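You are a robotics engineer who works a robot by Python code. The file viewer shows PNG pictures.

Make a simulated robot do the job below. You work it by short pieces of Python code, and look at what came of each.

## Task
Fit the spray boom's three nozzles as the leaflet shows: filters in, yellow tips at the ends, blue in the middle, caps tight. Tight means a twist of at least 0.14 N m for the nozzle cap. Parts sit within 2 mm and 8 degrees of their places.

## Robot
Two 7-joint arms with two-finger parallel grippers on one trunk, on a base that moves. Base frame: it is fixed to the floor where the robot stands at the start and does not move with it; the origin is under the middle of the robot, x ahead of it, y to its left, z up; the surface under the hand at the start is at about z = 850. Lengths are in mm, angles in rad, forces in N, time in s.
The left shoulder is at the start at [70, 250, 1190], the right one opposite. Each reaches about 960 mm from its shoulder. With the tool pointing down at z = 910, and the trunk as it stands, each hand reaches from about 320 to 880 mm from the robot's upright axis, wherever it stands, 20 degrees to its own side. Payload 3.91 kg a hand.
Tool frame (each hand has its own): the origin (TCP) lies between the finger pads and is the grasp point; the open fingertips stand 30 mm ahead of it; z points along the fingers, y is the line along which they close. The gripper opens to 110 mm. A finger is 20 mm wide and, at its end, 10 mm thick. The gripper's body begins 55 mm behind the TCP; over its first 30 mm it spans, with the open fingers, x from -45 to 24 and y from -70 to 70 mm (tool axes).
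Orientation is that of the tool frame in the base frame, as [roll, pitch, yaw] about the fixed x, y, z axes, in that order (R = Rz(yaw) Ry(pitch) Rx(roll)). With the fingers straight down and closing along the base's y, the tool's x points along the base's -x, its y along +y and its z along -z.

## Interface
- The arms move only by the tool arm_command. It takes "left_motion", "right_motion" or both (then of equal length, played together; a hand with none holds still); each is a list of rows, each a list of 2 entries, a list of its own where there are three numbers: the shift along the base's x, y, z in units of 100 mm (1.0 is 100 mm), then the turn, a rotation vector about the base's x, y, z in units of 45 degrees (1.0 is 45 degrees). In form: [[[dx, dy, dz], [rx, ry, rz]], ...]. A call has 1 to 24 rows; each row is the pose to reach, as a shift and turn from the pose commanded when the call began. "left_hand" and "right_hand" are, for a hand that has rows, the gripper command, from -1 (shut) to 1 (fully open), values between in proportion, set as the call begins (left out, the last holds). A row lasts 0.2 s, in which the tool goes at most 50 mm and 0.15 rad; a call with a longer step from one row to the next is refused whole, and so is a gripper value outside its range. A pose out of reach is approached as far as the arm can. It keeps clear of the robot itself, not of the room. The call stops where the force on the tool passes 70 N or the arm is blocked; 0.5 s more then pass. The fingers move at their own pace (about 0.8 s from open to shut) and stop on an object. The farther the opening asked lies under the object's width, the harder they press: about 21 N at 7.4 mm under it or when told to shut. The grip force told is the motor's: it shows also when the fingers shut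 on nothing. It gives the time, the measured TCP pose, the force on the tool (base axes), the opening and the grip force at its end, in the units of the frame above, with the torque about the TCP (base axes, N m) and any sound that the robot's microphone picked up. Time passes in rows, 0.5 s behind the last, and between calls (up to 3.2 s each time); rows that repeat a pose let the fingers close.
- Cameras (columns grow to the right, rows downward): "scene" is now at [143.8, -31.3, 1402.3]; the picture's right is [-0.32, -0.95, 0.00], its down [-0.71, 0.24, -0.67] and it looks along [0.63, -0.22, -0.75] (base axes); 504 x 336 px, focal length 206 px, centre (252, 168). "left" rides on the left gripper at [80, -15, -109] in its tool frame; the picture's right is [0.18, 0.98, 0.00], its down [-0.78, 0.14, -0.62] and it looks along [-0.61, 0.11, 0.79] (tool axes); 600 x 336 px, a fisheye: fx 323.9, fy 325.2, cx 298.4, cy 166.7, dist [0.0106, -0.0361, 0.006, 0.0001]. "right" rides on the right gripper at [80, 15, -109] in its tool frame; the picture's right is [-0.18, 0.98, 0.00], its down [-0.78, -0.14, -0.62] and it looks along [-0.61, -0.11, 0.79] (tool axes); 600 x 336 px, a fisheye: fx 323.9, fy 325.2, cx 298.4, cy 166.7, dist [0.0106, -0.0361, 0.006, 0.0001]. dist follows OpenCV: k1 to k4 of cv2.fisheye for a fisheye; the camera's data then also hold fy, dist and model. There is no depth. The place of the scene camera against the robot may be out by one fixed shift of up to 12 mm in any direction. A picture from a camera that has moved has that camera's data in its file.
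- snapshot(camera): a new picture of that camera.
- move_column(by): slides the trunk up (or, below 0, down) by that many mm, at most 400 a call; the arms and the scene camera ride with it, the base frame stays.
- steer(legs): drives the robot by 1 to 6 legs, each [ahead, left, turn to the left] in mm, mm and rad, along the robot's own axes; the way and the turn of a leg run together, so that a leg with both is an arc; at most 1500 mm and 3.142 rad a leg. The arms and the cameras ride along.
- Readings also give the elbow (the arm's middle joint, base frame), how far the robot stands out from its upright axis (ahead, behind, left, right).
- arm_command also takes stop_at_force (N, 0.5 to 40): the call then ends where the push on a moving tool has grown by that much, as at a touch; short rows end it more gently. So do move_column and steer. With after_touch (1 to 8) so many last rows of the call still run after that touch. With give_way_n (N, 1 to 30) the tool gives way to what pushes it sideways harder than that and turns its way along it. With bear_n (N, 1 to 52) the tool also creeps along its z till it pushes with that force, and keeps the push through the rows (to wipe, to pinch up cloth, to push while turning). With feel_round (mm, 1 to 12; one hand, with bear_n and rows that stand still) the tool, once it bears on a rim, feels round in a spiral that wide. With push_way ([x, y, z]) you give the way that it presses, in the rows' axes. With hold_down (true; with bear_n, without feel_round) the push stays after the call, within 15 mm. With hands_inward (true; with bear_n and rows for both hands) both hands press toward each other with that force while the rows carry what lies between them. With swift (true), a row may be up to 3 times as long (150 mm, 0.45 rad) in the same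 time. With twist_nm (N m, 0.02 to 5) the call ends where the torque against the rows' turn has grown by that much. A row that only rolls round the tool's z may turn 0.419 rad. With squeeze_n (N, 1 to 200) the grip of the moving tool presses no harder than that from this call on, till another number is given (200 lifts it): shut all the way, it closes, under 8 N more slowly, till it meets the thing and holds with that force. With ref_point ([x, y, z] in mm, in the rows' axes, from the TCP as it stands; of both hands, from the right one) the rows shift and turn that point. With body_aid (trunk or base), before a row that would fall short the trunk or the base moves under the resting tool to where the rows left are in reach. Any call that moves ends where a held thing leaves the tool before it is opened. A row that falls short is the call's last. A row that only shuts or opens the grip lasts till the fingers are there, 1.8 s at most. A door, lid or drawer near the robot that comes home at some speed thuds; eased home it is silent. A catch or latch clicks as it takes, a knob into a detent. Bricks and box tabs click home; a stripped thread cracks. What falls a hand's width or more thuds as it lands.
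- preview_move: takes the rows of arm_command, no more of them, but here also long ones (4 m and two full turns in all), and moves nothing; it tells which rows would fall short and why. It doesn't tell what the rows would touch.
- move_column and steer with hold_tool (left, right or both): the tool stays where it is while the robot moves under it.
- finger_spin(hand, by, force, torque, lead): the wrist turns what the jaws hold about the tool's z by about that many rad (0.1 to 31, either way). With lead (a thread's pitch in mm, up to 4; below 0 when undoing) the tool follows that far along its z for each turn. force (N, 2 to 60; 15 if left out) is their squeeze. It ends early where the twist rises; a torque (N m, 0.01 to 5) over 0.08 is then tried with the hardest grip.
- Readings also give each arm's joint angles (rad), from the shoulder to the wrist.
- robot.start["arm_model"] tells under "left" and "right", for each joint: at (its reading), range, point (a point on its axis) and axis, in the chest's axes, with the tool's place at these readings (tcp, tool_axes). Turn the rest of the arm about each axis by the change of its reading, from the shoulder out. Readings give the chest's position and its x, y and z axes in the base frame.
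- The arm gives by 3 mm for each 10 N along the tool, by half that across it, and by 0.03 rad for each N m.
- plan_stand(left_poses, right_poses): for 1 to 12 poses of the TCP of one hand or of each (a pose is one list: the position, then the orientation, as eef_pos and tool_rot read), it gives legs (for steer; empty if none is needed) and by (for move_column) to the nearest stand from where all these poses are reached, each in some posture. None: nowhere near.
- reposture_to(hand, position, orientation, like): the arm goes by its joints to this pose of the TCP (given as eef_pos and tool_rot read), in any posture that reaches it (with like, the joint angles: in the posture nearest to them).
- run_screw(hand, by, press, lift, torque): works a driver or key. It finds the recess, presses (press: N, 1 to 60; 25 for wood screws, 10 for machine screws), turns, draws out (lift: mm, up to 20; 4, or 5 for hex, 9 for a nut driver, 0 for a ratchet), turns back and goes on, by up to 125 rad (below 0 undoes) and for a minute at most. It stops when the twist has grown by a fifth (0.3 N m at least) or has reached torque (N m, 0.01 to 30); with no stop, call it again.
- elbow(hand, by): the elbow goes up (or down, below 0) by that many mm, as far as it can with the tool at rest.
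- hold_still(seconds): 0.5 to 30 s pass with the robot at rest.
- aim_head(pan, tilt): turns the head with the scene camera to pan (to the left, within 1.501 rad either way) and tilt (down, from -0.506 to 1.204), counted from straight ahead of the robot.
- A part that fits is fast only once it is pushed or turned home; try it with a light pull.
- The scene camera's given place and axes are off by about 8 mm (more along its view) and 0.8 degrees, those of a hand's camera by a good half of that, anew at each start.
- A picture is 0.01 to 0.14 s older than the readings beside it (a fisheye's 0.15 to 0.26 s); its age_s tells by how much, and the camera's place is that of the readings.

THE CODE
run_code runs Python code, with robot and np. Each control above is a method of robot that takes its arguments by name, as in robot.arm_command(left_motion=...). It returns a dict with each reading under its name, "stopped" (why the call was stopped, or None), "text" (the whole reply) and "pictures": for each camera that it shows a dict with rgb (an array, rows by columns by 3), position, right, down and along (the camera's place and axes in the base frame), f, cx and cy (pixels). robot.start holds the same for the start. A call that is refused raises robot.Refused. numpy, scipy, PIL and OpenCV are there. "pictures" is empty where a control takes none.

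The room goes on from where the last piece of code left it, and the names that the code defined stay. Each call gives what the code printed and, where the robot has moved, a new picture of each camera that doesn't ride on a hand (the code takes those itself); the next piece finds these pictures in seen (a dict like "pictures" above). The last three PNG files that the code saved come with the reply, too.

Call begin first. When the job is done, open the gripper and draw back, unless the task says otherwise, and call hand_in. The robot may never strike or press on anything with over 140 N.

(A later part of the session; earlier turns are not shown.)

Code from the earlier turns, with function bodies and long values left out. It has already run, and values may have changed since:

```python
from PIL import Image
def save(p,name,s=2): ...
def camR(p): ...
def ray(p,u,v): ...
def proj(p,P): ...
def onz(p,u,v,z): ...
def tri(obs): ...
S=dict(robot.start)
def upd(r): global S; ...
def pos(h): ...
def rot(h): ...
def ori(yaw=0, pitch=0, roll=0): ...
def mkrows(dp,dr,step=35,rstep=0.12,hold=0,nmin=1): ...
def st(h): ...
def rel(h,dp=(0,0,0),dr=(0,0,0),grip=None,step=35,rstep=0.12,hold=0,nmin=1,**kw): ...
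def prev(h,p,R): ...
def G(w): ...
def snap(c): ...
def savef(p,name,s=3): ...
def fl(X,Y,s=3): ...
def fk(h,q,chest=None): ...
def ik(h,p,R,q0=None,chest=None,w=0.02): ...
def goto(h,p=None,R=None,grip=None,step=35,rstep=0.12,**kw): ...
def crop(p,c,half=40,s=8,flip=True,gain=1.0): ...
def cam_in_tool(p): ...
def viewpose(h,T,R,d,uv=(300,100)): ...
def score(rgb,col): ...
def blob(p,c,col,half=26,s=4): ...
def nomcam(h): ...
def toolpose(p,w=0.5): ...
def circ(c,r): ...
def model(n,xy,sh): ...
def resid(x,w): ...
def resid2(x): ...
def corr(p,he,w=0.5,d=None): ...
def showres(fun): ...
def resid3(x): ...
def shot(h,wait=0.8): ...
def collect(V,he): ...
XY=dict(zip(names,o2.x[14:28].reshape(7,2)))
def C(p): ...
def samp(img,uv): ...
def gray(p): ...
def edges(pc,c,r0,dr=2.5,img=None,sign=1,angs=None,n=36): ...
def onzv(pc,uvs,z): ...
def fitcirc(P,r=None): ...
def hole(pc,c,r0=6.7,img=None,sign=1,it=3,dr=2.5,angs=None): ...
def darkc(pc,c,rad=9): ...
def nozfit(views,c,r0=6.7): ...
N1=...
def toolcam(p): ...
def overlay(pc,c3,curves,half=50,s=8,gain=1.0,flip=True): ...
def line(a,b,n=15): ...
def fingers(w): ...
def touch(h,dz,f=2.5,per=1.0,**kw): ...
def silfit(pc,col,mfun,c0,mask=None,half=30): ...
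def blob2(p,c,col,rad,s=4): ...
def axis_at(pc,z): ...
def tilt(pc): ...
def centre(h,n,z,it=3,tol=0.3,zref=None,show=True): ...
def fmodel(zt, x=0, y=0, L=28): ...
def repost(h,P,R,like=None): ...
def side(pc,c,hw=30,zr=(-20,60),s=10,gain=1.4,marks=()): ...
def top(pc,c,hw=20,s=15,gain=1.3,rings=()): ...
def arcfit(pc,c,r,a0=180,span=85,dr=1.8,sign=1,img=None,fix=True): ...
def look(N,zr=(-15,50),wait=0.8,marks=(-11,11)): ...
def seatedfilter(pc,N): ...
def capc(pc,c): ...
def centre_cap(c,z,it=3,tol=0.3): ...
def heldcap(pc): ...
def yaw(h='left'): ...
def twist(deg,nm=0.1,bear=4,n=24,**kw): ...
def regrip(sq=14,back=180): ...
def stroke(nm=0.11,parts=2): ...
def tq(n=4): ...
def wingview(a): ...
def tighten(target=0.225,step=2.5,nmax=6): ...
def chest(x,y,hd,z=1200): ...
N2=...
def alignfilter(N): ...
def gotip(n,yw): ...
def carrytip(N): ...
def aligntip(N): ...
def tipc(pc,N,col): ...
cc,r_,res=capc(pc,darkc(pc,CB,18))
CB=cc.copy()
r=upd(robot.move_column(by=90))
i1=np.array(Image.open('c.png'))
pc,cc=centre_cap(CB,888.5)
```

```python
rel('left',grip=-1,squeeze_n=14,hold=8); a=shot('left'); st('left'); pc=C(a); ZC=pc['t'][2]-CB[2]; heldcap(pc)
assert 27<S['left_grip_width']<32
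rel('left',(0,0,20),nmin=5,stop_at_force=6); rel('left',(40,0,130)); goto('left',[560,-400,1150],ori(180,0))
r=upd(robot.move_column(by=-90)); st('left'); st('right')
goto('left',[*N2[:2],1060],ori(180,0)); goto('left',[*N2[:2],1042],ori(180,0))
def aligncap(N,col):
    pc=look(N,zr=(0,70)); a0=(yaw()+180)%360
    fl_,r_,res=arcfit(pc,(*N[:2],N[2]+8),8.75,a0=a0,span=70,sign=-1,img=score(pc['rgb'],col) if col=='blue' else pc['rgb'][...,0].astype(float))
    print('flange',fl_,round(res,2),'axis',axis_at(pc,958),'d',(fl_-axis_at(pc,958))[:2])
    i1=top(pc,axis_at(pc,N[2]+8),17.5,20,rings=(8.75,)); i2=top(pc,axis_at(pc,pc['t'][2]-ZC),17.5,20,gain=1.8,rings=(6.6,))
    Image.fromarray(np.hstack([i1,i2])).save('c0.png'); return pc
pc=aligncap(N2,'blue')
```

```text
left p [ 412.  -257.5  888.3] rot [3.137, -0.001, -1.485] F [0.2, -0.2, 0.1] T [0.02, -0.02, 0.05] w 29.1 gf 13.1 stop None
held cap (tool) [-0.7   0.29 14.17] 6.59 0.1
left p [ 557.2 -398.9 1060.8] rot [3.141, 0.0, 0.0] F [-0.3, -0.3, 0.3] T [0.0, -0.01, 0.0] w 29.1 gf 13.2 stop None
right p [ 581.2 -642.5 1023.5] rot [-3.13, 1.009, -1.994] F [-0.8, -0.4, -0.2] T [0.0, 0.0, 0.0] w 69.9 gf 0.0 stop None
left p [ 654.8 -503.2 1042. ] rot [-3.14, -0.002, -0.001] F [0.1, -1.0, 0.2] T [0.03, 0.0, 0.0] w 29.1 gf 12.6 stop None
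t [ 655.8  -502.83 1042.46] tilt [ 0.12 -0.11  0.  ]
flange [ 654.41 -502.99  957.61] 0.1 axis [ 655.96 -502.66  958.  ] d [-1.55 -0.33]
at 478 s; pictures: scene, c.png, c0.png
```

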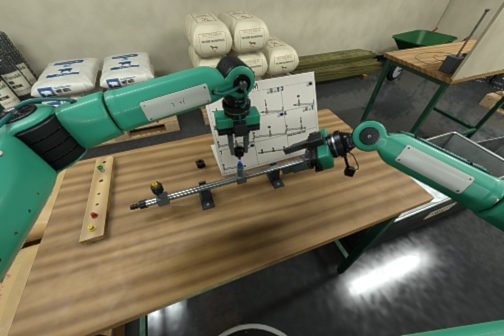

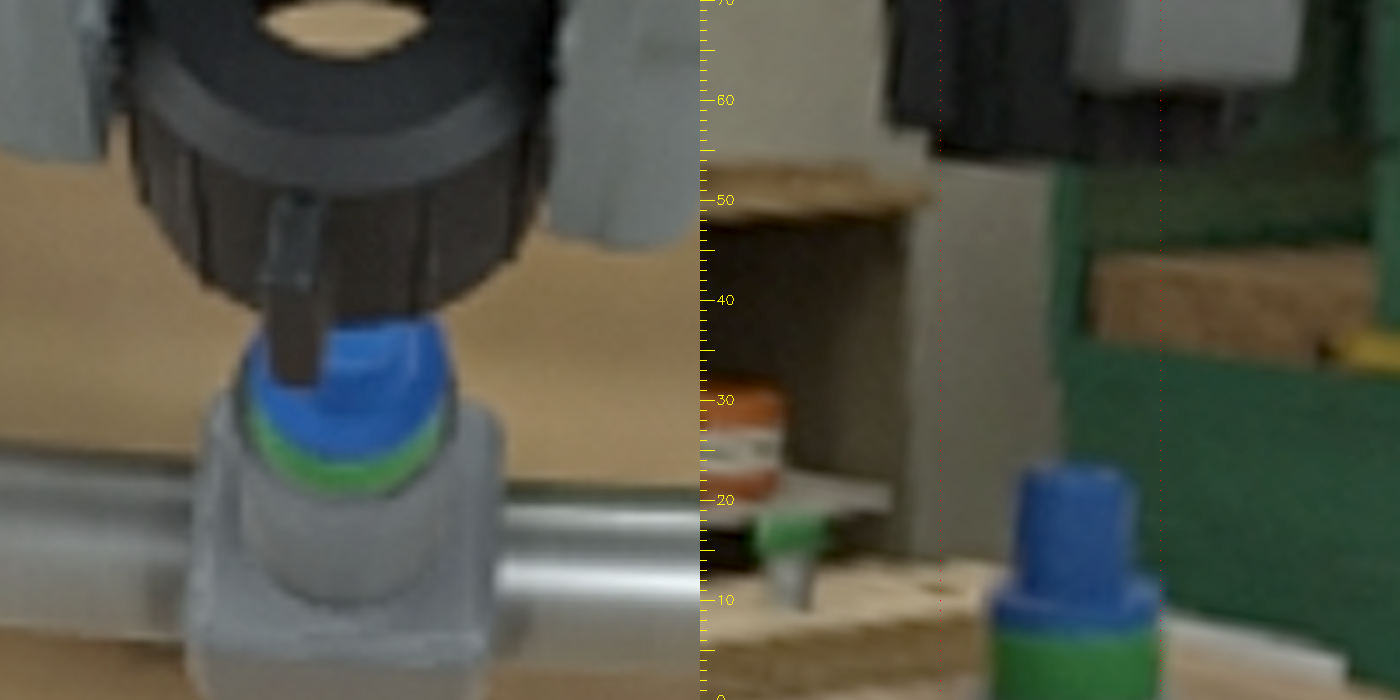

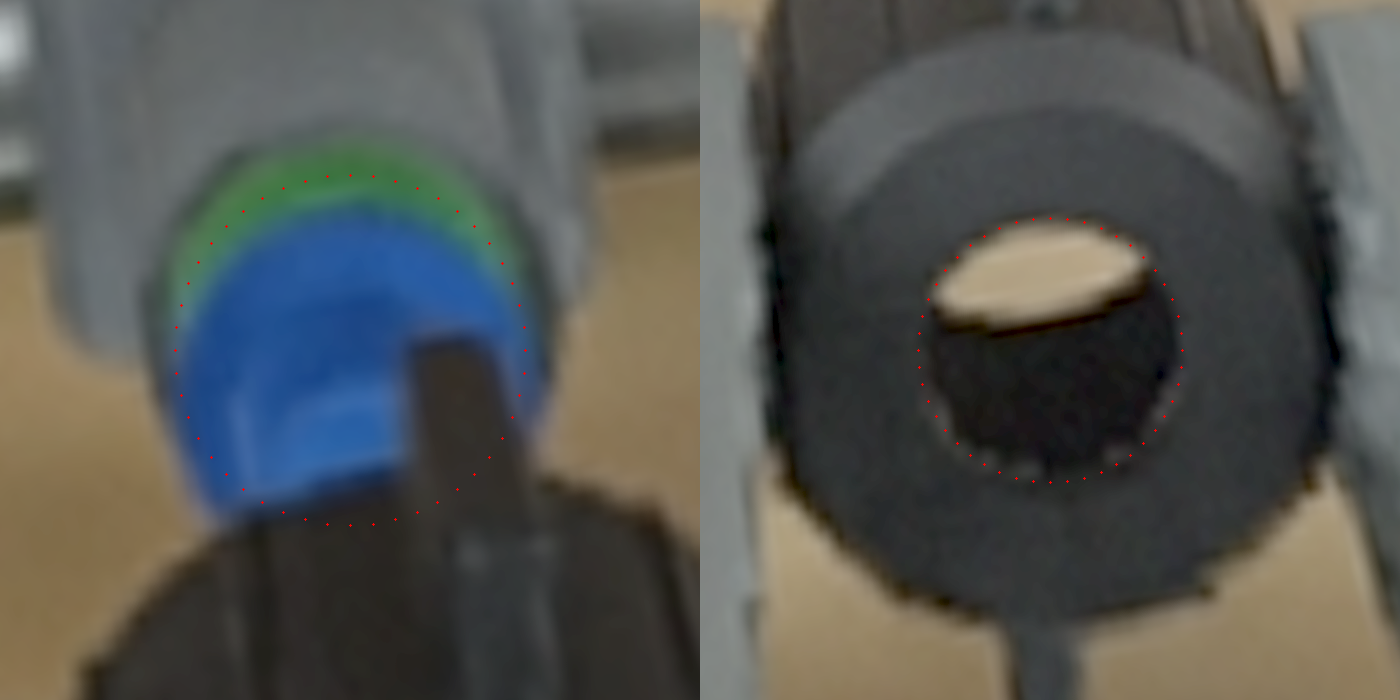

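```python
rel('left',(-0.7,-0.3,-27),nmin=6,stop_at_force=3.5); pc=look(N2,marks=(-13,17.5)); Image.open('c.png').save('c0.png')
r=rel('left',(0,0,-16),nmin=8,stop_at_force=3.5); st('left')
if not r['stopped']: r=rel('left',(0,0,-8.5),nmin=12,stop_at_force=3.5)
pc=look(N2,marks=(-13,17.5))
```

```text
left p [ 654.5 -501.9 1014.5] rot [-3.14, -0.002, -0.001] F [-0.1, -0.3, 0.7] T [0.02, -0.03, -0.02] w 29.1 gf 12.1 stop None
t [ 655.09 -501.94 1015.05] tilt [ 0.14 -0.07  0.  ]
left p [ 654.2 -502.2 1000.2] rot [-3.14, -0.002, -0.001] F [-0.4, 0.1, 0.1] T [0.0, 0.0, -0.01] w 29.1 gf 12.5 stop None
left p [ 655.2 -502.2  990.8] rot [-3.14, -0.002, -0.001] F [0.6, -0.3, -0.5] T [0.0, 0.04, -0.02] w 29.1 gf 12.9 stop None
t [ 655.87 -502.    990.77] tilt [ 0.1  -0.07  0.  ]
at 486 s; pictures: scene, c0.png, c.png
```

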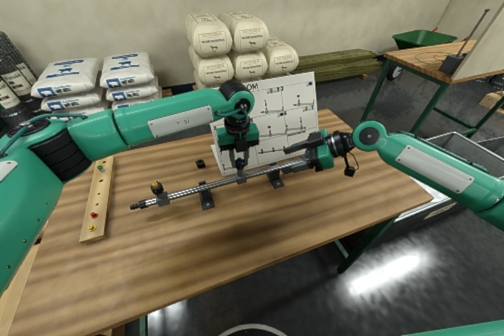

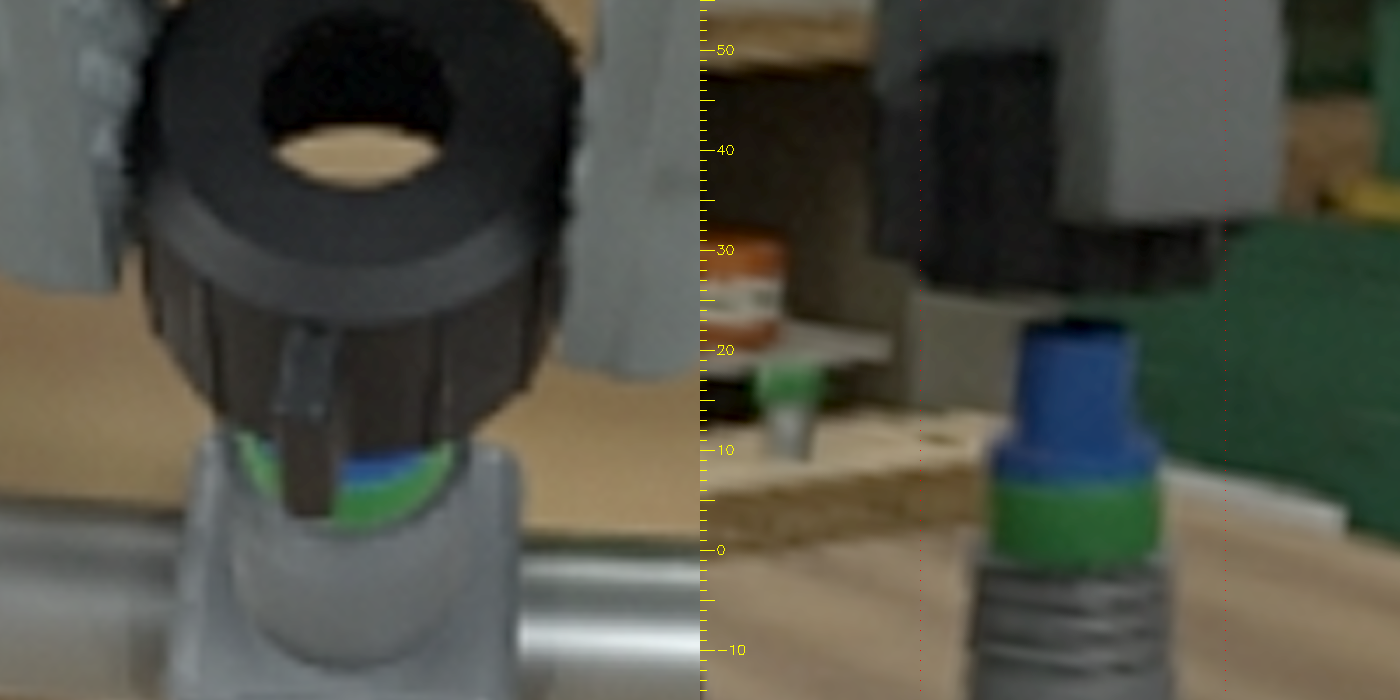

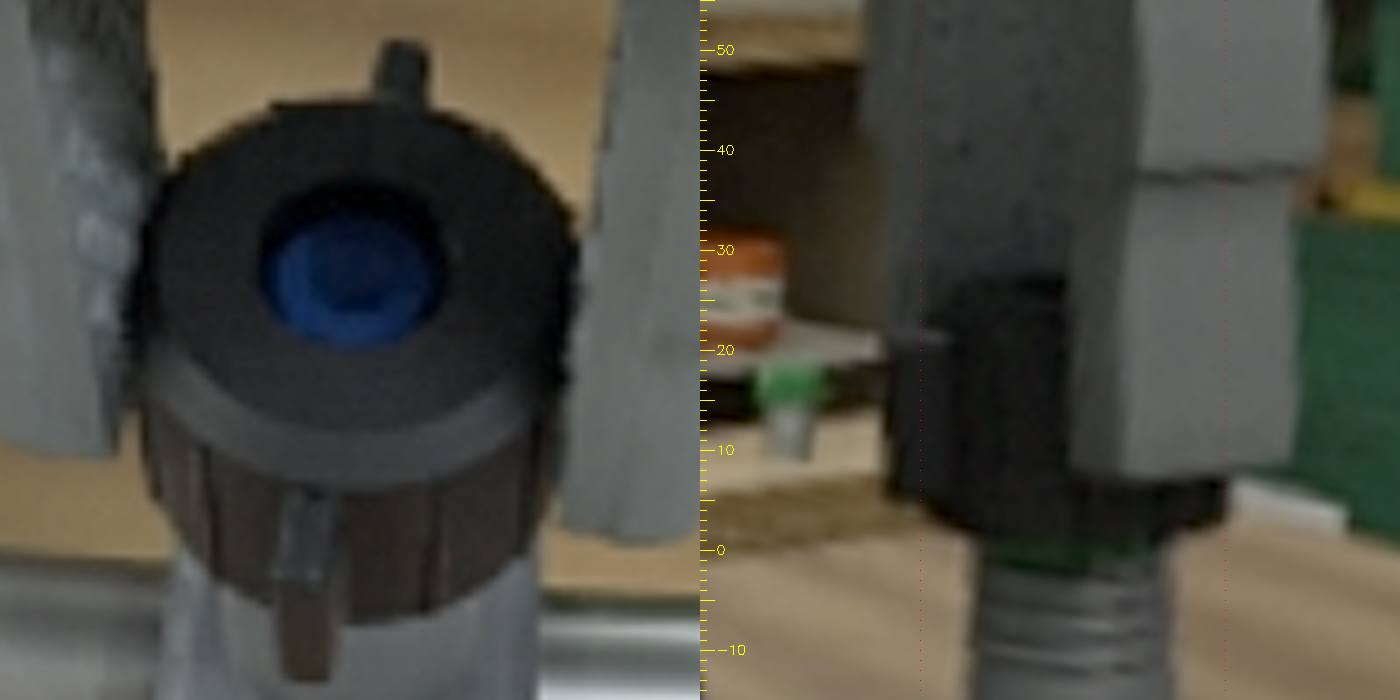

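```python
rel('left',dr=(0,0,np.radians(-85)),rstep=0.12,ref_point=[-0.5,0,0]); pc=look(N2,marks=(-13,17.5)); Image.open('c.png').save('c0.png')
r=touch('left',-10,4,0.5); st('left'); pc=look(N2,marks=(-13,17.5))
```

```text
left p [ 654.4 -502.8  990.6] rot [-3.14, 0.003, -1.484] F [0.3, -0.2, -0.9] T [-0.03, -0.01, -0.05] w 29.1 gf 12.3 stop None
t [ 655.24 -502.71  991.14] tilt [ 0.22 -0.14 -0.  ]
left p [ 654.8 -503.   985.5] rot [3.141, 0.003, -1.484] F [-1.7, -0.7, -0.8] T [-0.03, 0.08, 0.02] w 29.1 gf 13.0 stop stopped in row 16 (left hand): the force on the tool changed by as much as was asked; the commanded pose now lies on the row's line, as far along as the tool got
left p [ 654.8 -503.   985.5] rot [3.141, 0.003, -1.484] F [-1.1, -1.6, -0.9] T [0.01, 0.03, 0.02] w 29.1 gf 12.3 stop None
t [ 655.15 -503.04  985.55] tilt [0.15 0.03 0.  ]
at 494 s; pictures: scene, c0.png, c.png
```

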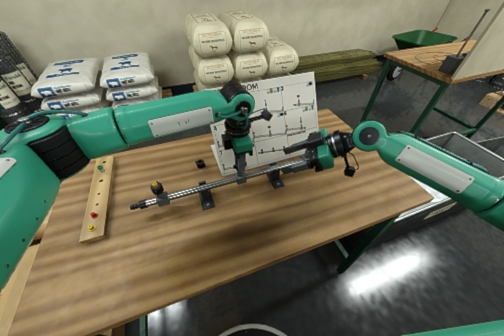

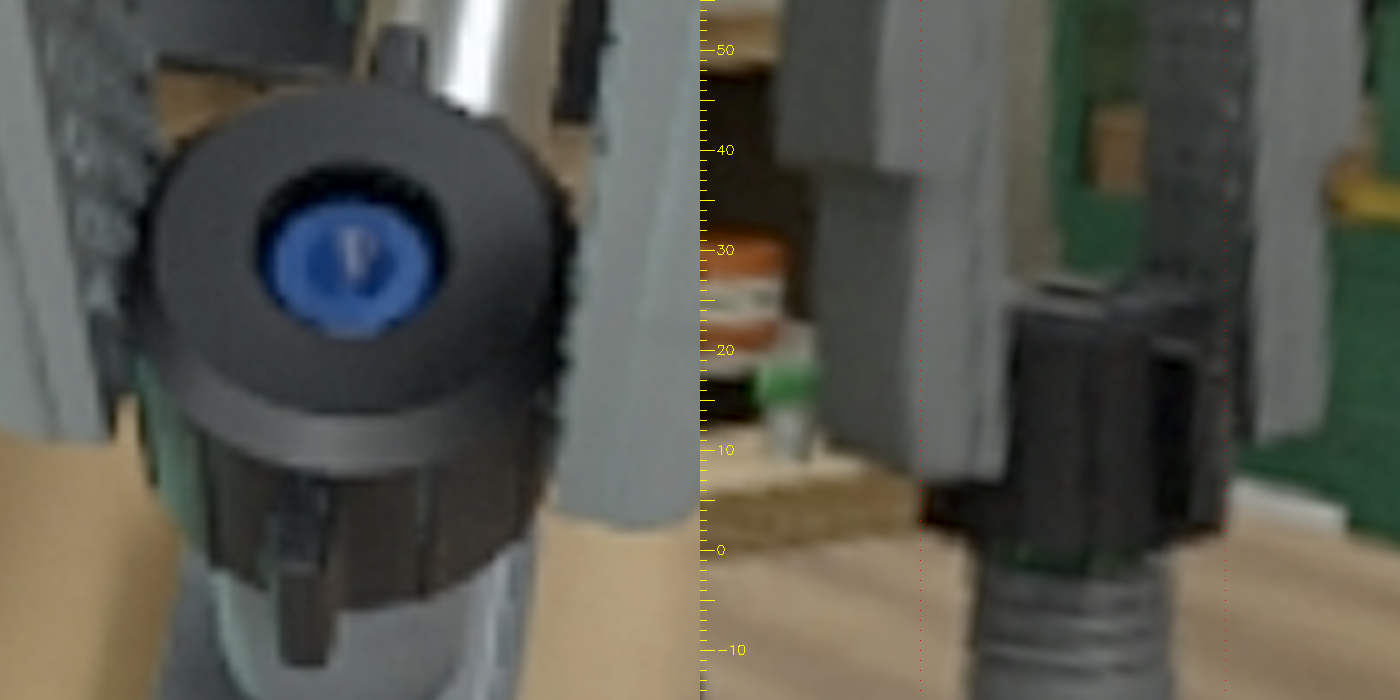

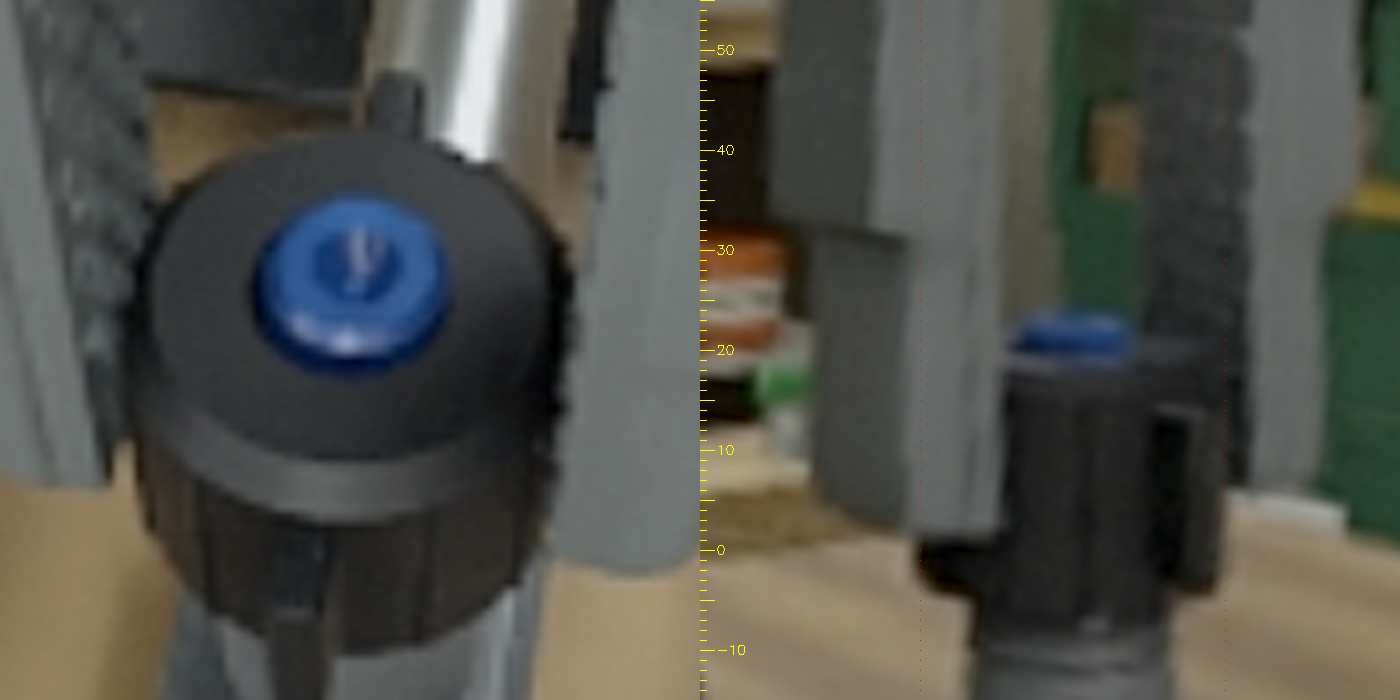

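```python
r=twist(-140,0.12,4,24); pc=look(N2,marks=(-13,17.5)); Image.open('c.png').save('c0.png')
for k in range(2):
    if r['stopped']: break
    regrip(); r=twist(-180,0.11,3,24)
pc=look(N2,marks=(-13,17.5))
```

```text
yaw -44.8 p [ 654.3 -502.   984. ] F [-0.5, -0.8, 2.8] T [-0.04, -0.03, 0.01] w 29.1 stop None {}
left p [ 654.3 -502.   984. ] rot [-3.139, 0.004, 2.359] F [0.5, -1.2, 2.7] T [-0.02, 0.04, 0.06] w 29.1 gf 12.5 stop None
t [ 655.13 -502.32  984.11] tilt [-0.25 -0.05 -0.  ]
regrip yaw 135.3 p [ 655.  -504.   983.3] F [-0.6, -0.7, 0.0] T [-0.04, 0.0, -0.01] w 29.2
yaw -44.8 p [ 653.  -502.1  981.7] F [-2.2, 0.0, 3.2] T [-0.02, 0.01, 0.02] w 29.2 stop None {}
regrip yaw 135.1 p [ 655.1 -503.5  981.5] F [-1.4, -0.5, 0.1] T [-0.06, -0.05, 0.03] w 29.4
yaw -44.9 p [ 653.4 -501.7  980.4] F [-0.9, -0.6, 3.7] T [-0.04, -0.03, 0.06] w 29.4 stop None {}
left p [ 653.4 -501.7  980.4] rot [-3.139, 0.003, 2.358] F [-0.2, -0.7, 3.3] T [-0.07, 0.03, 0.03] w 29.4 gf 12.5 stop None
t [ 654.02 -501.73  980.32] tilt [-0.23 -0.07 -0.  ]
at 526 s; pictures: scene, c0.png, c.png
```

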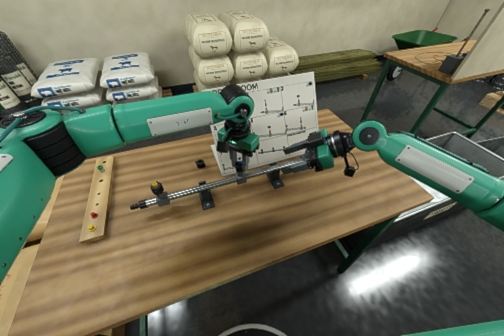

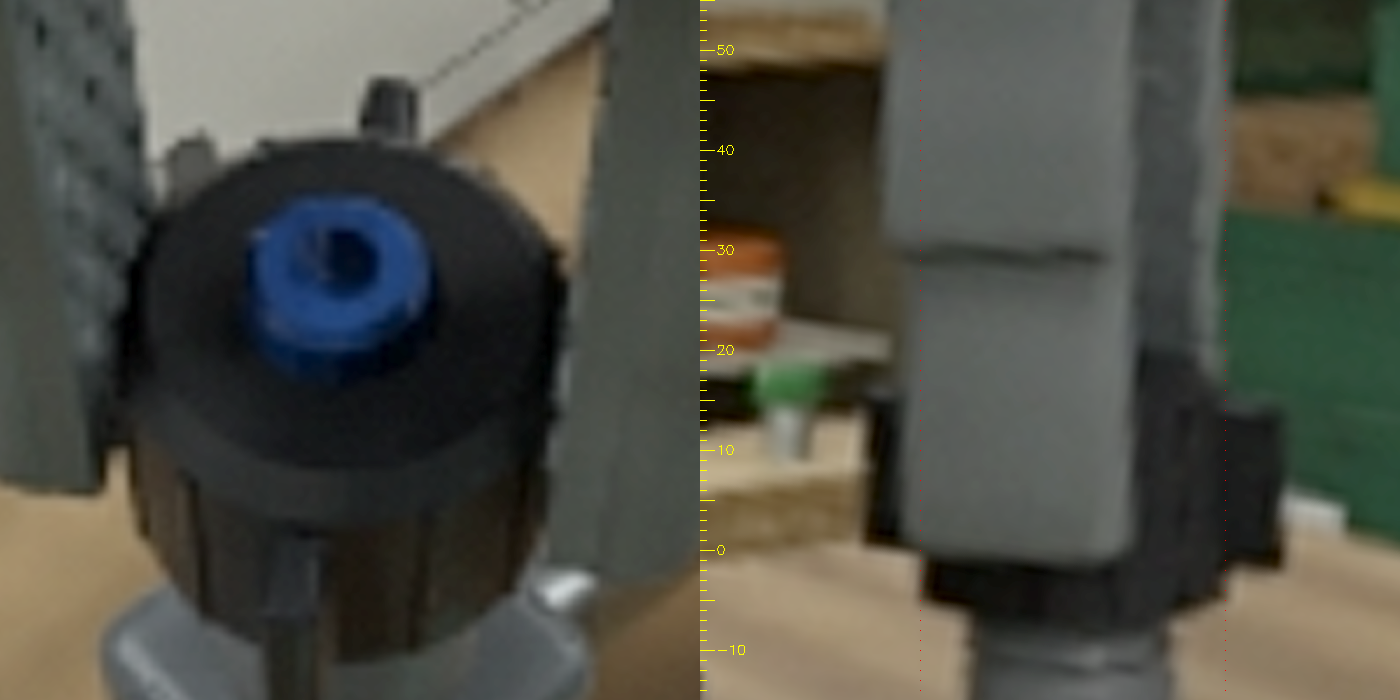

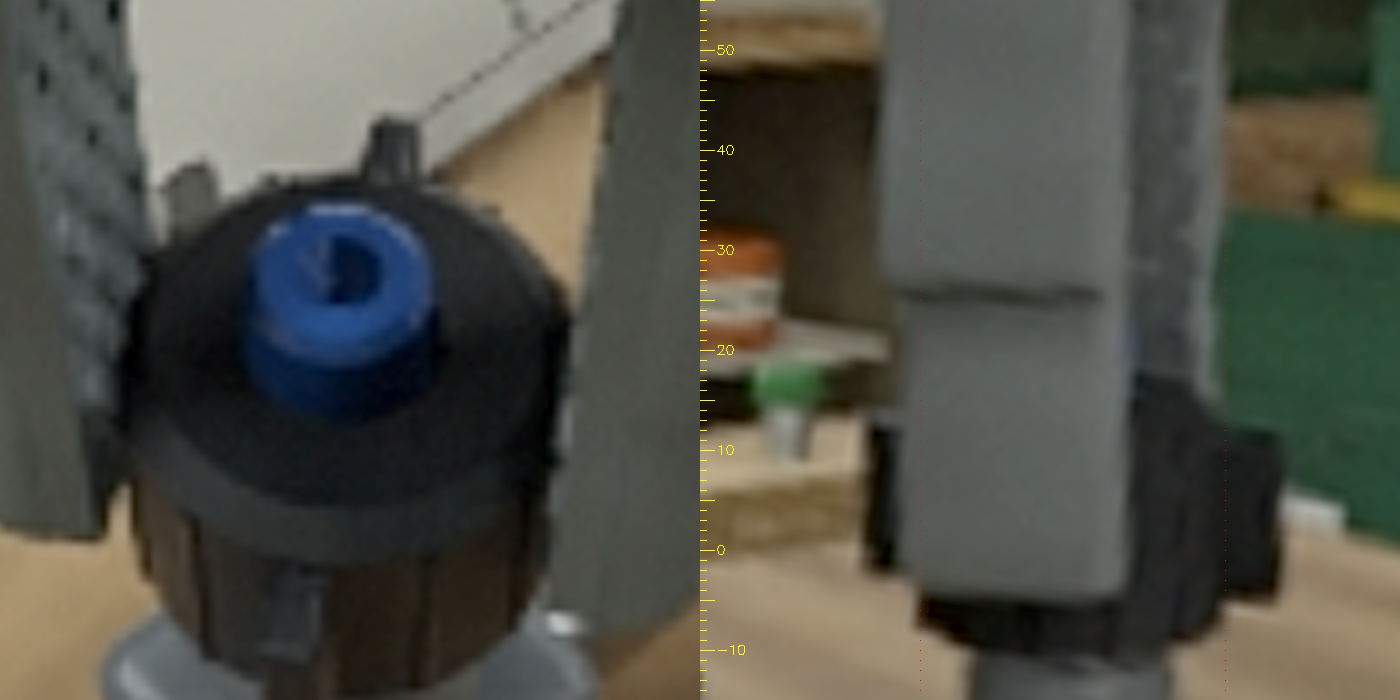

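```python
regrip(); r=stroke()
if not r['stopped']:
    regrip(22); r=stroke()
pc=look(N2,marks=(-13,17.5))
```

```text
regrip yaw 135.1 p [ 654.8 -502.6  980.5] F [-1.4, 0.7, -0.1] T [-0.02, -0.01, 0.0] w 29.2
yaw 45.0 p [ 654.6 -503.1  980.3] F [-0.1, -1.7, 3.3] T [-0.05, -0.03, 0.04] w 29.2 stop None {}
yaw -45.1 p [ 654.9 -502.8  978.1] F [-1.7, -0.9, 2.7] T [-0.08, -0.02, 0.01] w 29.2 stop None {}
regrip yaw 135.0 p [ 655.  -502.1  979.5] F [-1.0, -0.3, 0.2] T [-0.04, 0.03, -0.01] w 29.1
yaw 113.7 p [ 654.9 -502.2  979.3] F [-0.2, 0.3, 1.1] T [-0.07, 0.0, -0.14] w 29.1 stop stopped in row 7 (left hand): the torque grew by the amount asked; the commanded pose is now the measured one {}
left p [ 654.9 -502.1  979.3] rot [-3.141, 0.005, -1.158] F [-1.0, -1.0, 1.1] T [-0.06, -0.05, -0.11] w 29.1 gf 20.4 stop None
t [ 655.14 -503.34  979.08] tilt [ 0.32  0.07 -0.  ]
at 553 s; pictures: scene, c.png
```

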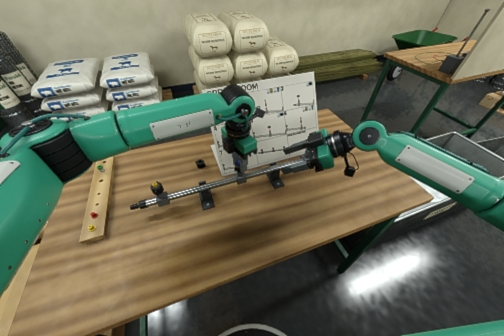

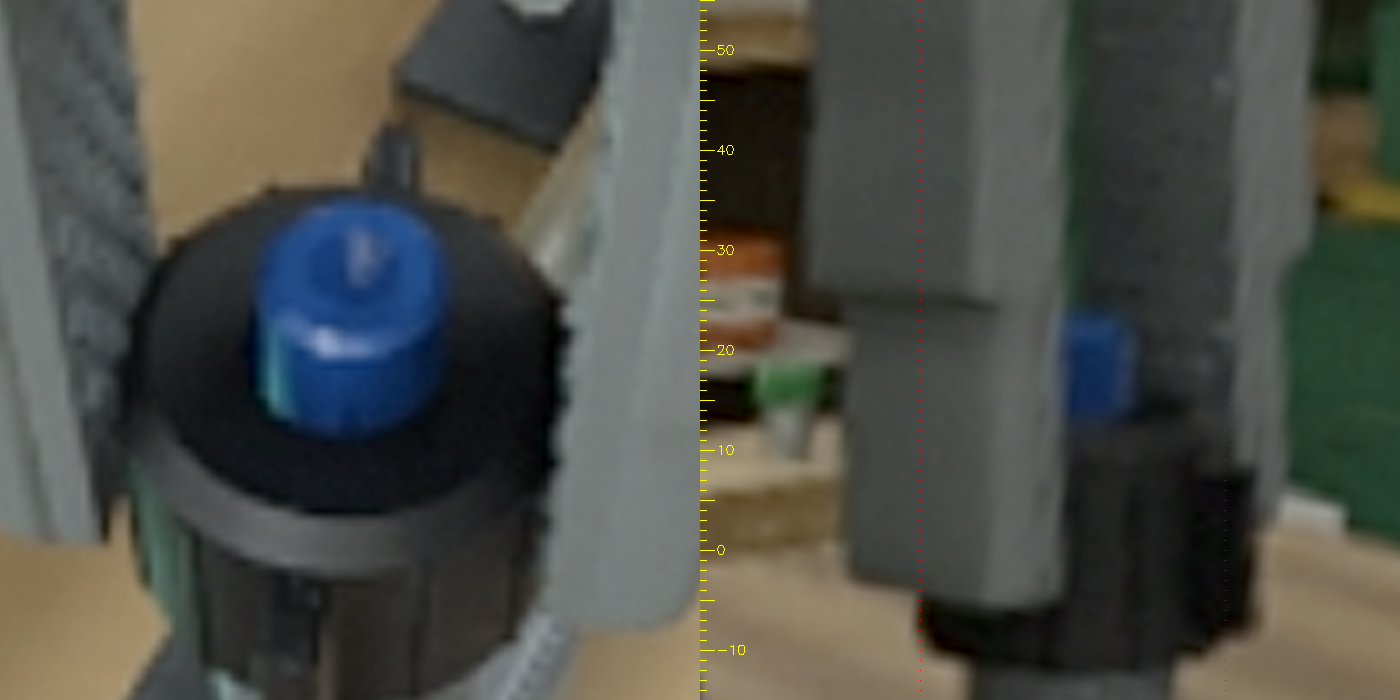

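```python
ims=[wingview(shot('left',0))]
t=tighten(0.225,3,9)
ims.append(wingview(shot('left',0)))
Image.fromarray(np.hstack(ims)).save('c.png')
```

```text
0 yaw 110.96 Tz 0.118 +- 0.007 F [-0.8, 0.5, -1.1] gf 21.0
1 yaw 108.15 Tz 0.157 +- 0.023 F [-1.3, -0.1, -0.6] gf 21.0
2 yaw 105.29 Tz 0.178 +- 0.02 F [-1.0, 0.0, -1.0] gf 20.7
3 yaw 102.36 Tz 0.203 +- 0.021 F [-1.6, -0.5, 0.0] gf 21.1
4 yaw 99.38 Tz 0.253 +- 0.014 F [-0.5, -0.6, 0.1] gf 20.8
at 574 s; pictures: scene, c.png
```

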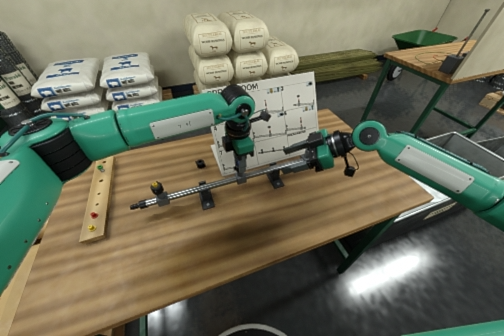

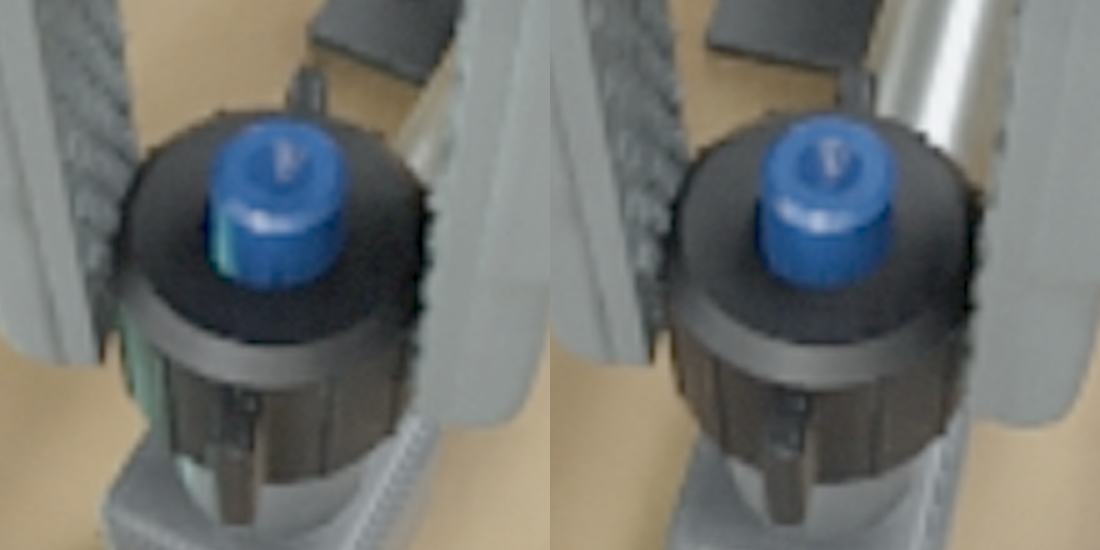

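```python
rel('left',grip=G(55),hold=3); rel('left',(0,0,48),nmin=5); pc=look(N2,zr=(-25,45),marks=()); Image.open('c.png').save('c0.png')
rel('left',(0,0,50)); rel('right',(-10,-20,60)); goto('left',[610,-480,1090],ori(20,0))
r=upd(robot.steer(legs=[[35,-135,0]])); print(r['stopped'],S['robot x, y, heading']); st('left'); st('right')
N3=N2+(N2-N1); print(N3)
R=ori(65,58); goto('right',N3+[-71,-139,132],R); goto('right',N3+[-71,-139,72],R); print(S['right_joint angles'],S['right_elbow'])
NV=[]
for y,pi,d,uv in [(0,30,230,(300,90)),(0,0,200,(300,90)),(90,0,200,(300,90)),(175,0,200,(300,90))]:
    R=ori(y,pi); P=viewpose('left',N3,R,d,uv); goto('left',P,R); NV.append(shot('left'))
for k in range(2):
    N3,res=nozfit(NV,N3); print(N3,res)
pc=look(N3); print(S['left_joint angles'])
```

```text
left p [ 655.6 -503.2 1026.6] rot [3.14, 0.009, -1.415] F [0.0, 1.3, 0.3] T [-0.01, -0.01, 0.0] w 55.0 gf 0.1 stop None
t [ 655.66 -503.86 1026.78] tilt [0.5  0.18 0.  ]
None [76.2, -525.1, -0.145]
left p [ 626.5 -617.2 1090.1] rot [-3.139, -0.005, -2.791] F [-0.7, -0.3, -0.4] T [-0.03, 0.01, -0.01] w 55.0 gf 0.1 stop None
right p [ 588.  -800.5 1082.7] rot [-3.132, 1.008, -1.995] F [0.1, -0.2, 0.7] T [0.01, 0.02, 0.03] w 69.9 gf 0.1 stop None
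[ 678.9  -751.79  949.68]
[0.731, 1.14, -0.738, 1.836, 2.039, -0.974, -0.944] [186.2, -1159.9, 1090.4]
   [ 678.82 -751.6   949.68] 6.76 0.1
   [ 680.02 -751.16  949.68] 6.93 0.15
   [ 679.44 -751.65  949.68] 7.04 0.15
   [ 680.42 -752.21  949.68] 7.1 0.18
[ 679.86 -751.59  949.18] [array([-0.2,  0.3]), array([-0.6, -0.7]), array([-0.7, -0.3]), array([-1.1,  0.4])]
   [ 679.49 -751.53  949.18] 6.79 0.1
   [ 680.25 -751.11  949.18] 6.95 0.15
   [ 679.4  -751.43  949.18] 7.06 0.15
   [ 680.2  -752.24  949.18] 7.12 0.15
[ 679.86 -751.59  949.18] [array([-0.2,  0.3]), array([-0.6, -0.7]), array([-0.7, -0.3]), array([-1.1,  0.4])]
left p [ 681.  -749.8 1022.6] rot [3.141, -0.003, -0.093] F [0.3, 1.1, 0.1] T [0.0, -0.02, 0.01] w 55.0 gf 0.2 stop None
t [ 682.06 -750.17 1022.87] tilt [-0.05 -0.07 -0.  ]
[1.504, -0.068, -1.454, 1.122, -1.686, 1.646, 1.232]
at 599 s; pictures: scene, c0.png, c.png
```

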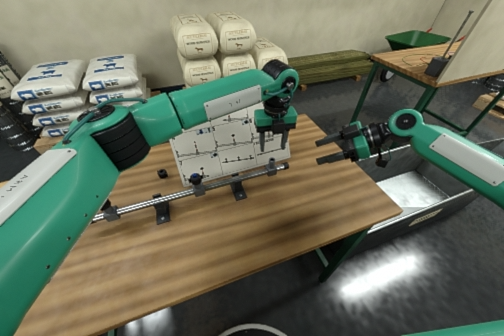

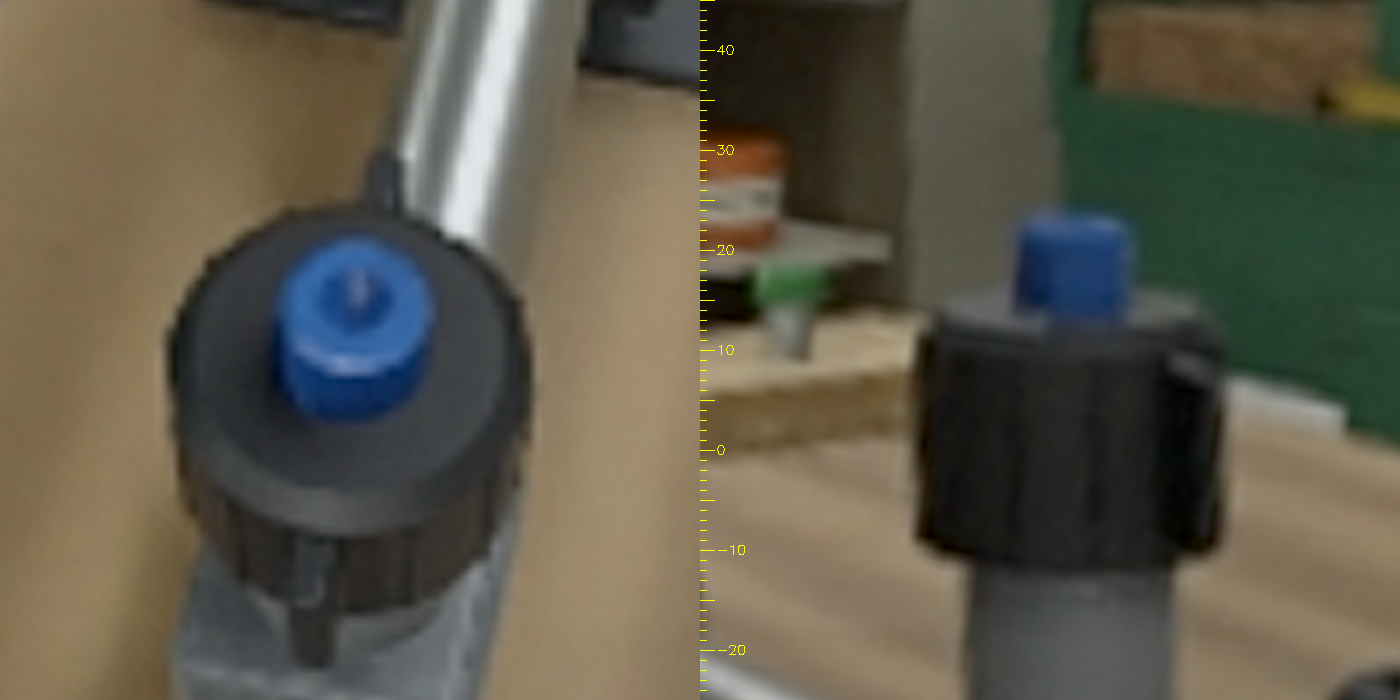

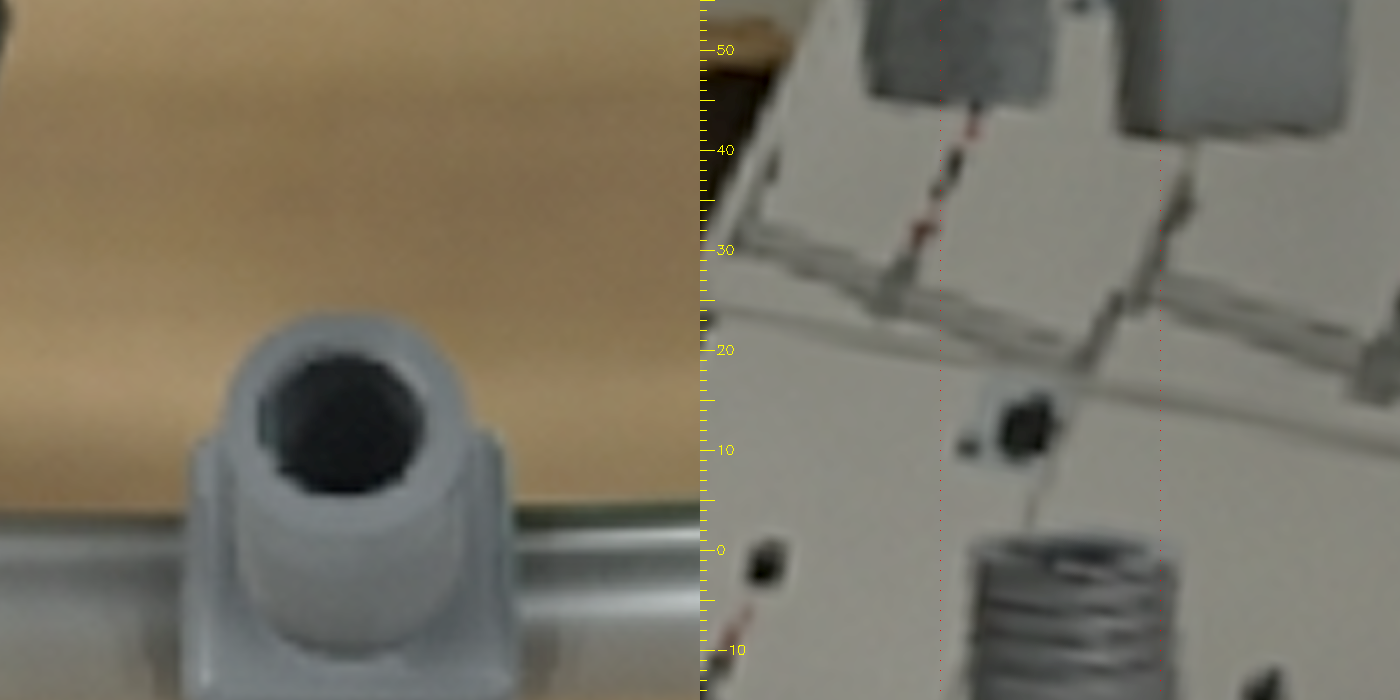

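```python
N3[2]=949.4
goto('left',[680,-750,1050],ori(90,0)); goto('left',[690,-755,1030],ori(0,12),grip=1)
a=shot('left'); savef(a,'l.png')
goto('left',[660,-700,1070],ori(20,0),grip=G(36)); goto('left',[640,-380,1070],ori(35,0)); goto('left',[760,-110,1050],ori(35,0))
prev('left',[*XY['f2'],915],ori(35,0))
goto('left',[*XY['f2'],980],ori(35,0)); goto('left',[*XY['f2'],932],ori(35,0)); print(S['left_joint angles'])
pc,xy=centre('left','f2',932,2); i1=np.array(Image.open('c.png'))
rel('left',(0,0,915.8-pc['t'][2]),nmin=4,stop_at_force=5); st('left')
pc,xy=centre('left','f2',915.8)
Image.fromarray(np.hstack([i1,np.array(Image.open('c.png'))])).save('c.png')
```

```text
every row is in reach
[1.367, 0.935, -1.44, 0.867, -1.642, 1.464, -2.461]
f2 xy [842.41 -27.31] fit [0.26 0.61] off [-1.88 -2.11] z 930.56 tilt [0.05 0.03 0.  ]
f2 xy [842.06 -26.19] fit [0.24 0.56] off [0.73 0.75] z 932.45 tilt [ 0.02  0.06 -0.  ]
left p [841.1 -27.2 916.9] rot [3.14, 0.0, -2.529] F [0.8, 0.3, -0.3] T [-0.02, 0.02, 0.01] w 35.8 gf 0.2 stop None
f2 xy [843.24 -26.06] fit [0.38 0.59] off [1.12 1.13] z 917.17 tilt [ 0.01  0.03 -0.  ]
f2 xy [842.88 -26.86] fit [0.51 0.92] off [ 0.05 -0.37] z 915.59 tilt [ 0.04  0.03 -0.  ]
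f2 xy [842.8  -26.94] fit [0.39 0.71] off [-0.03  0.11] z 915.29 tilt [ 0.04  0.03 -0.  ]
at 624 s; pictures: scene, l.png, c.png
```

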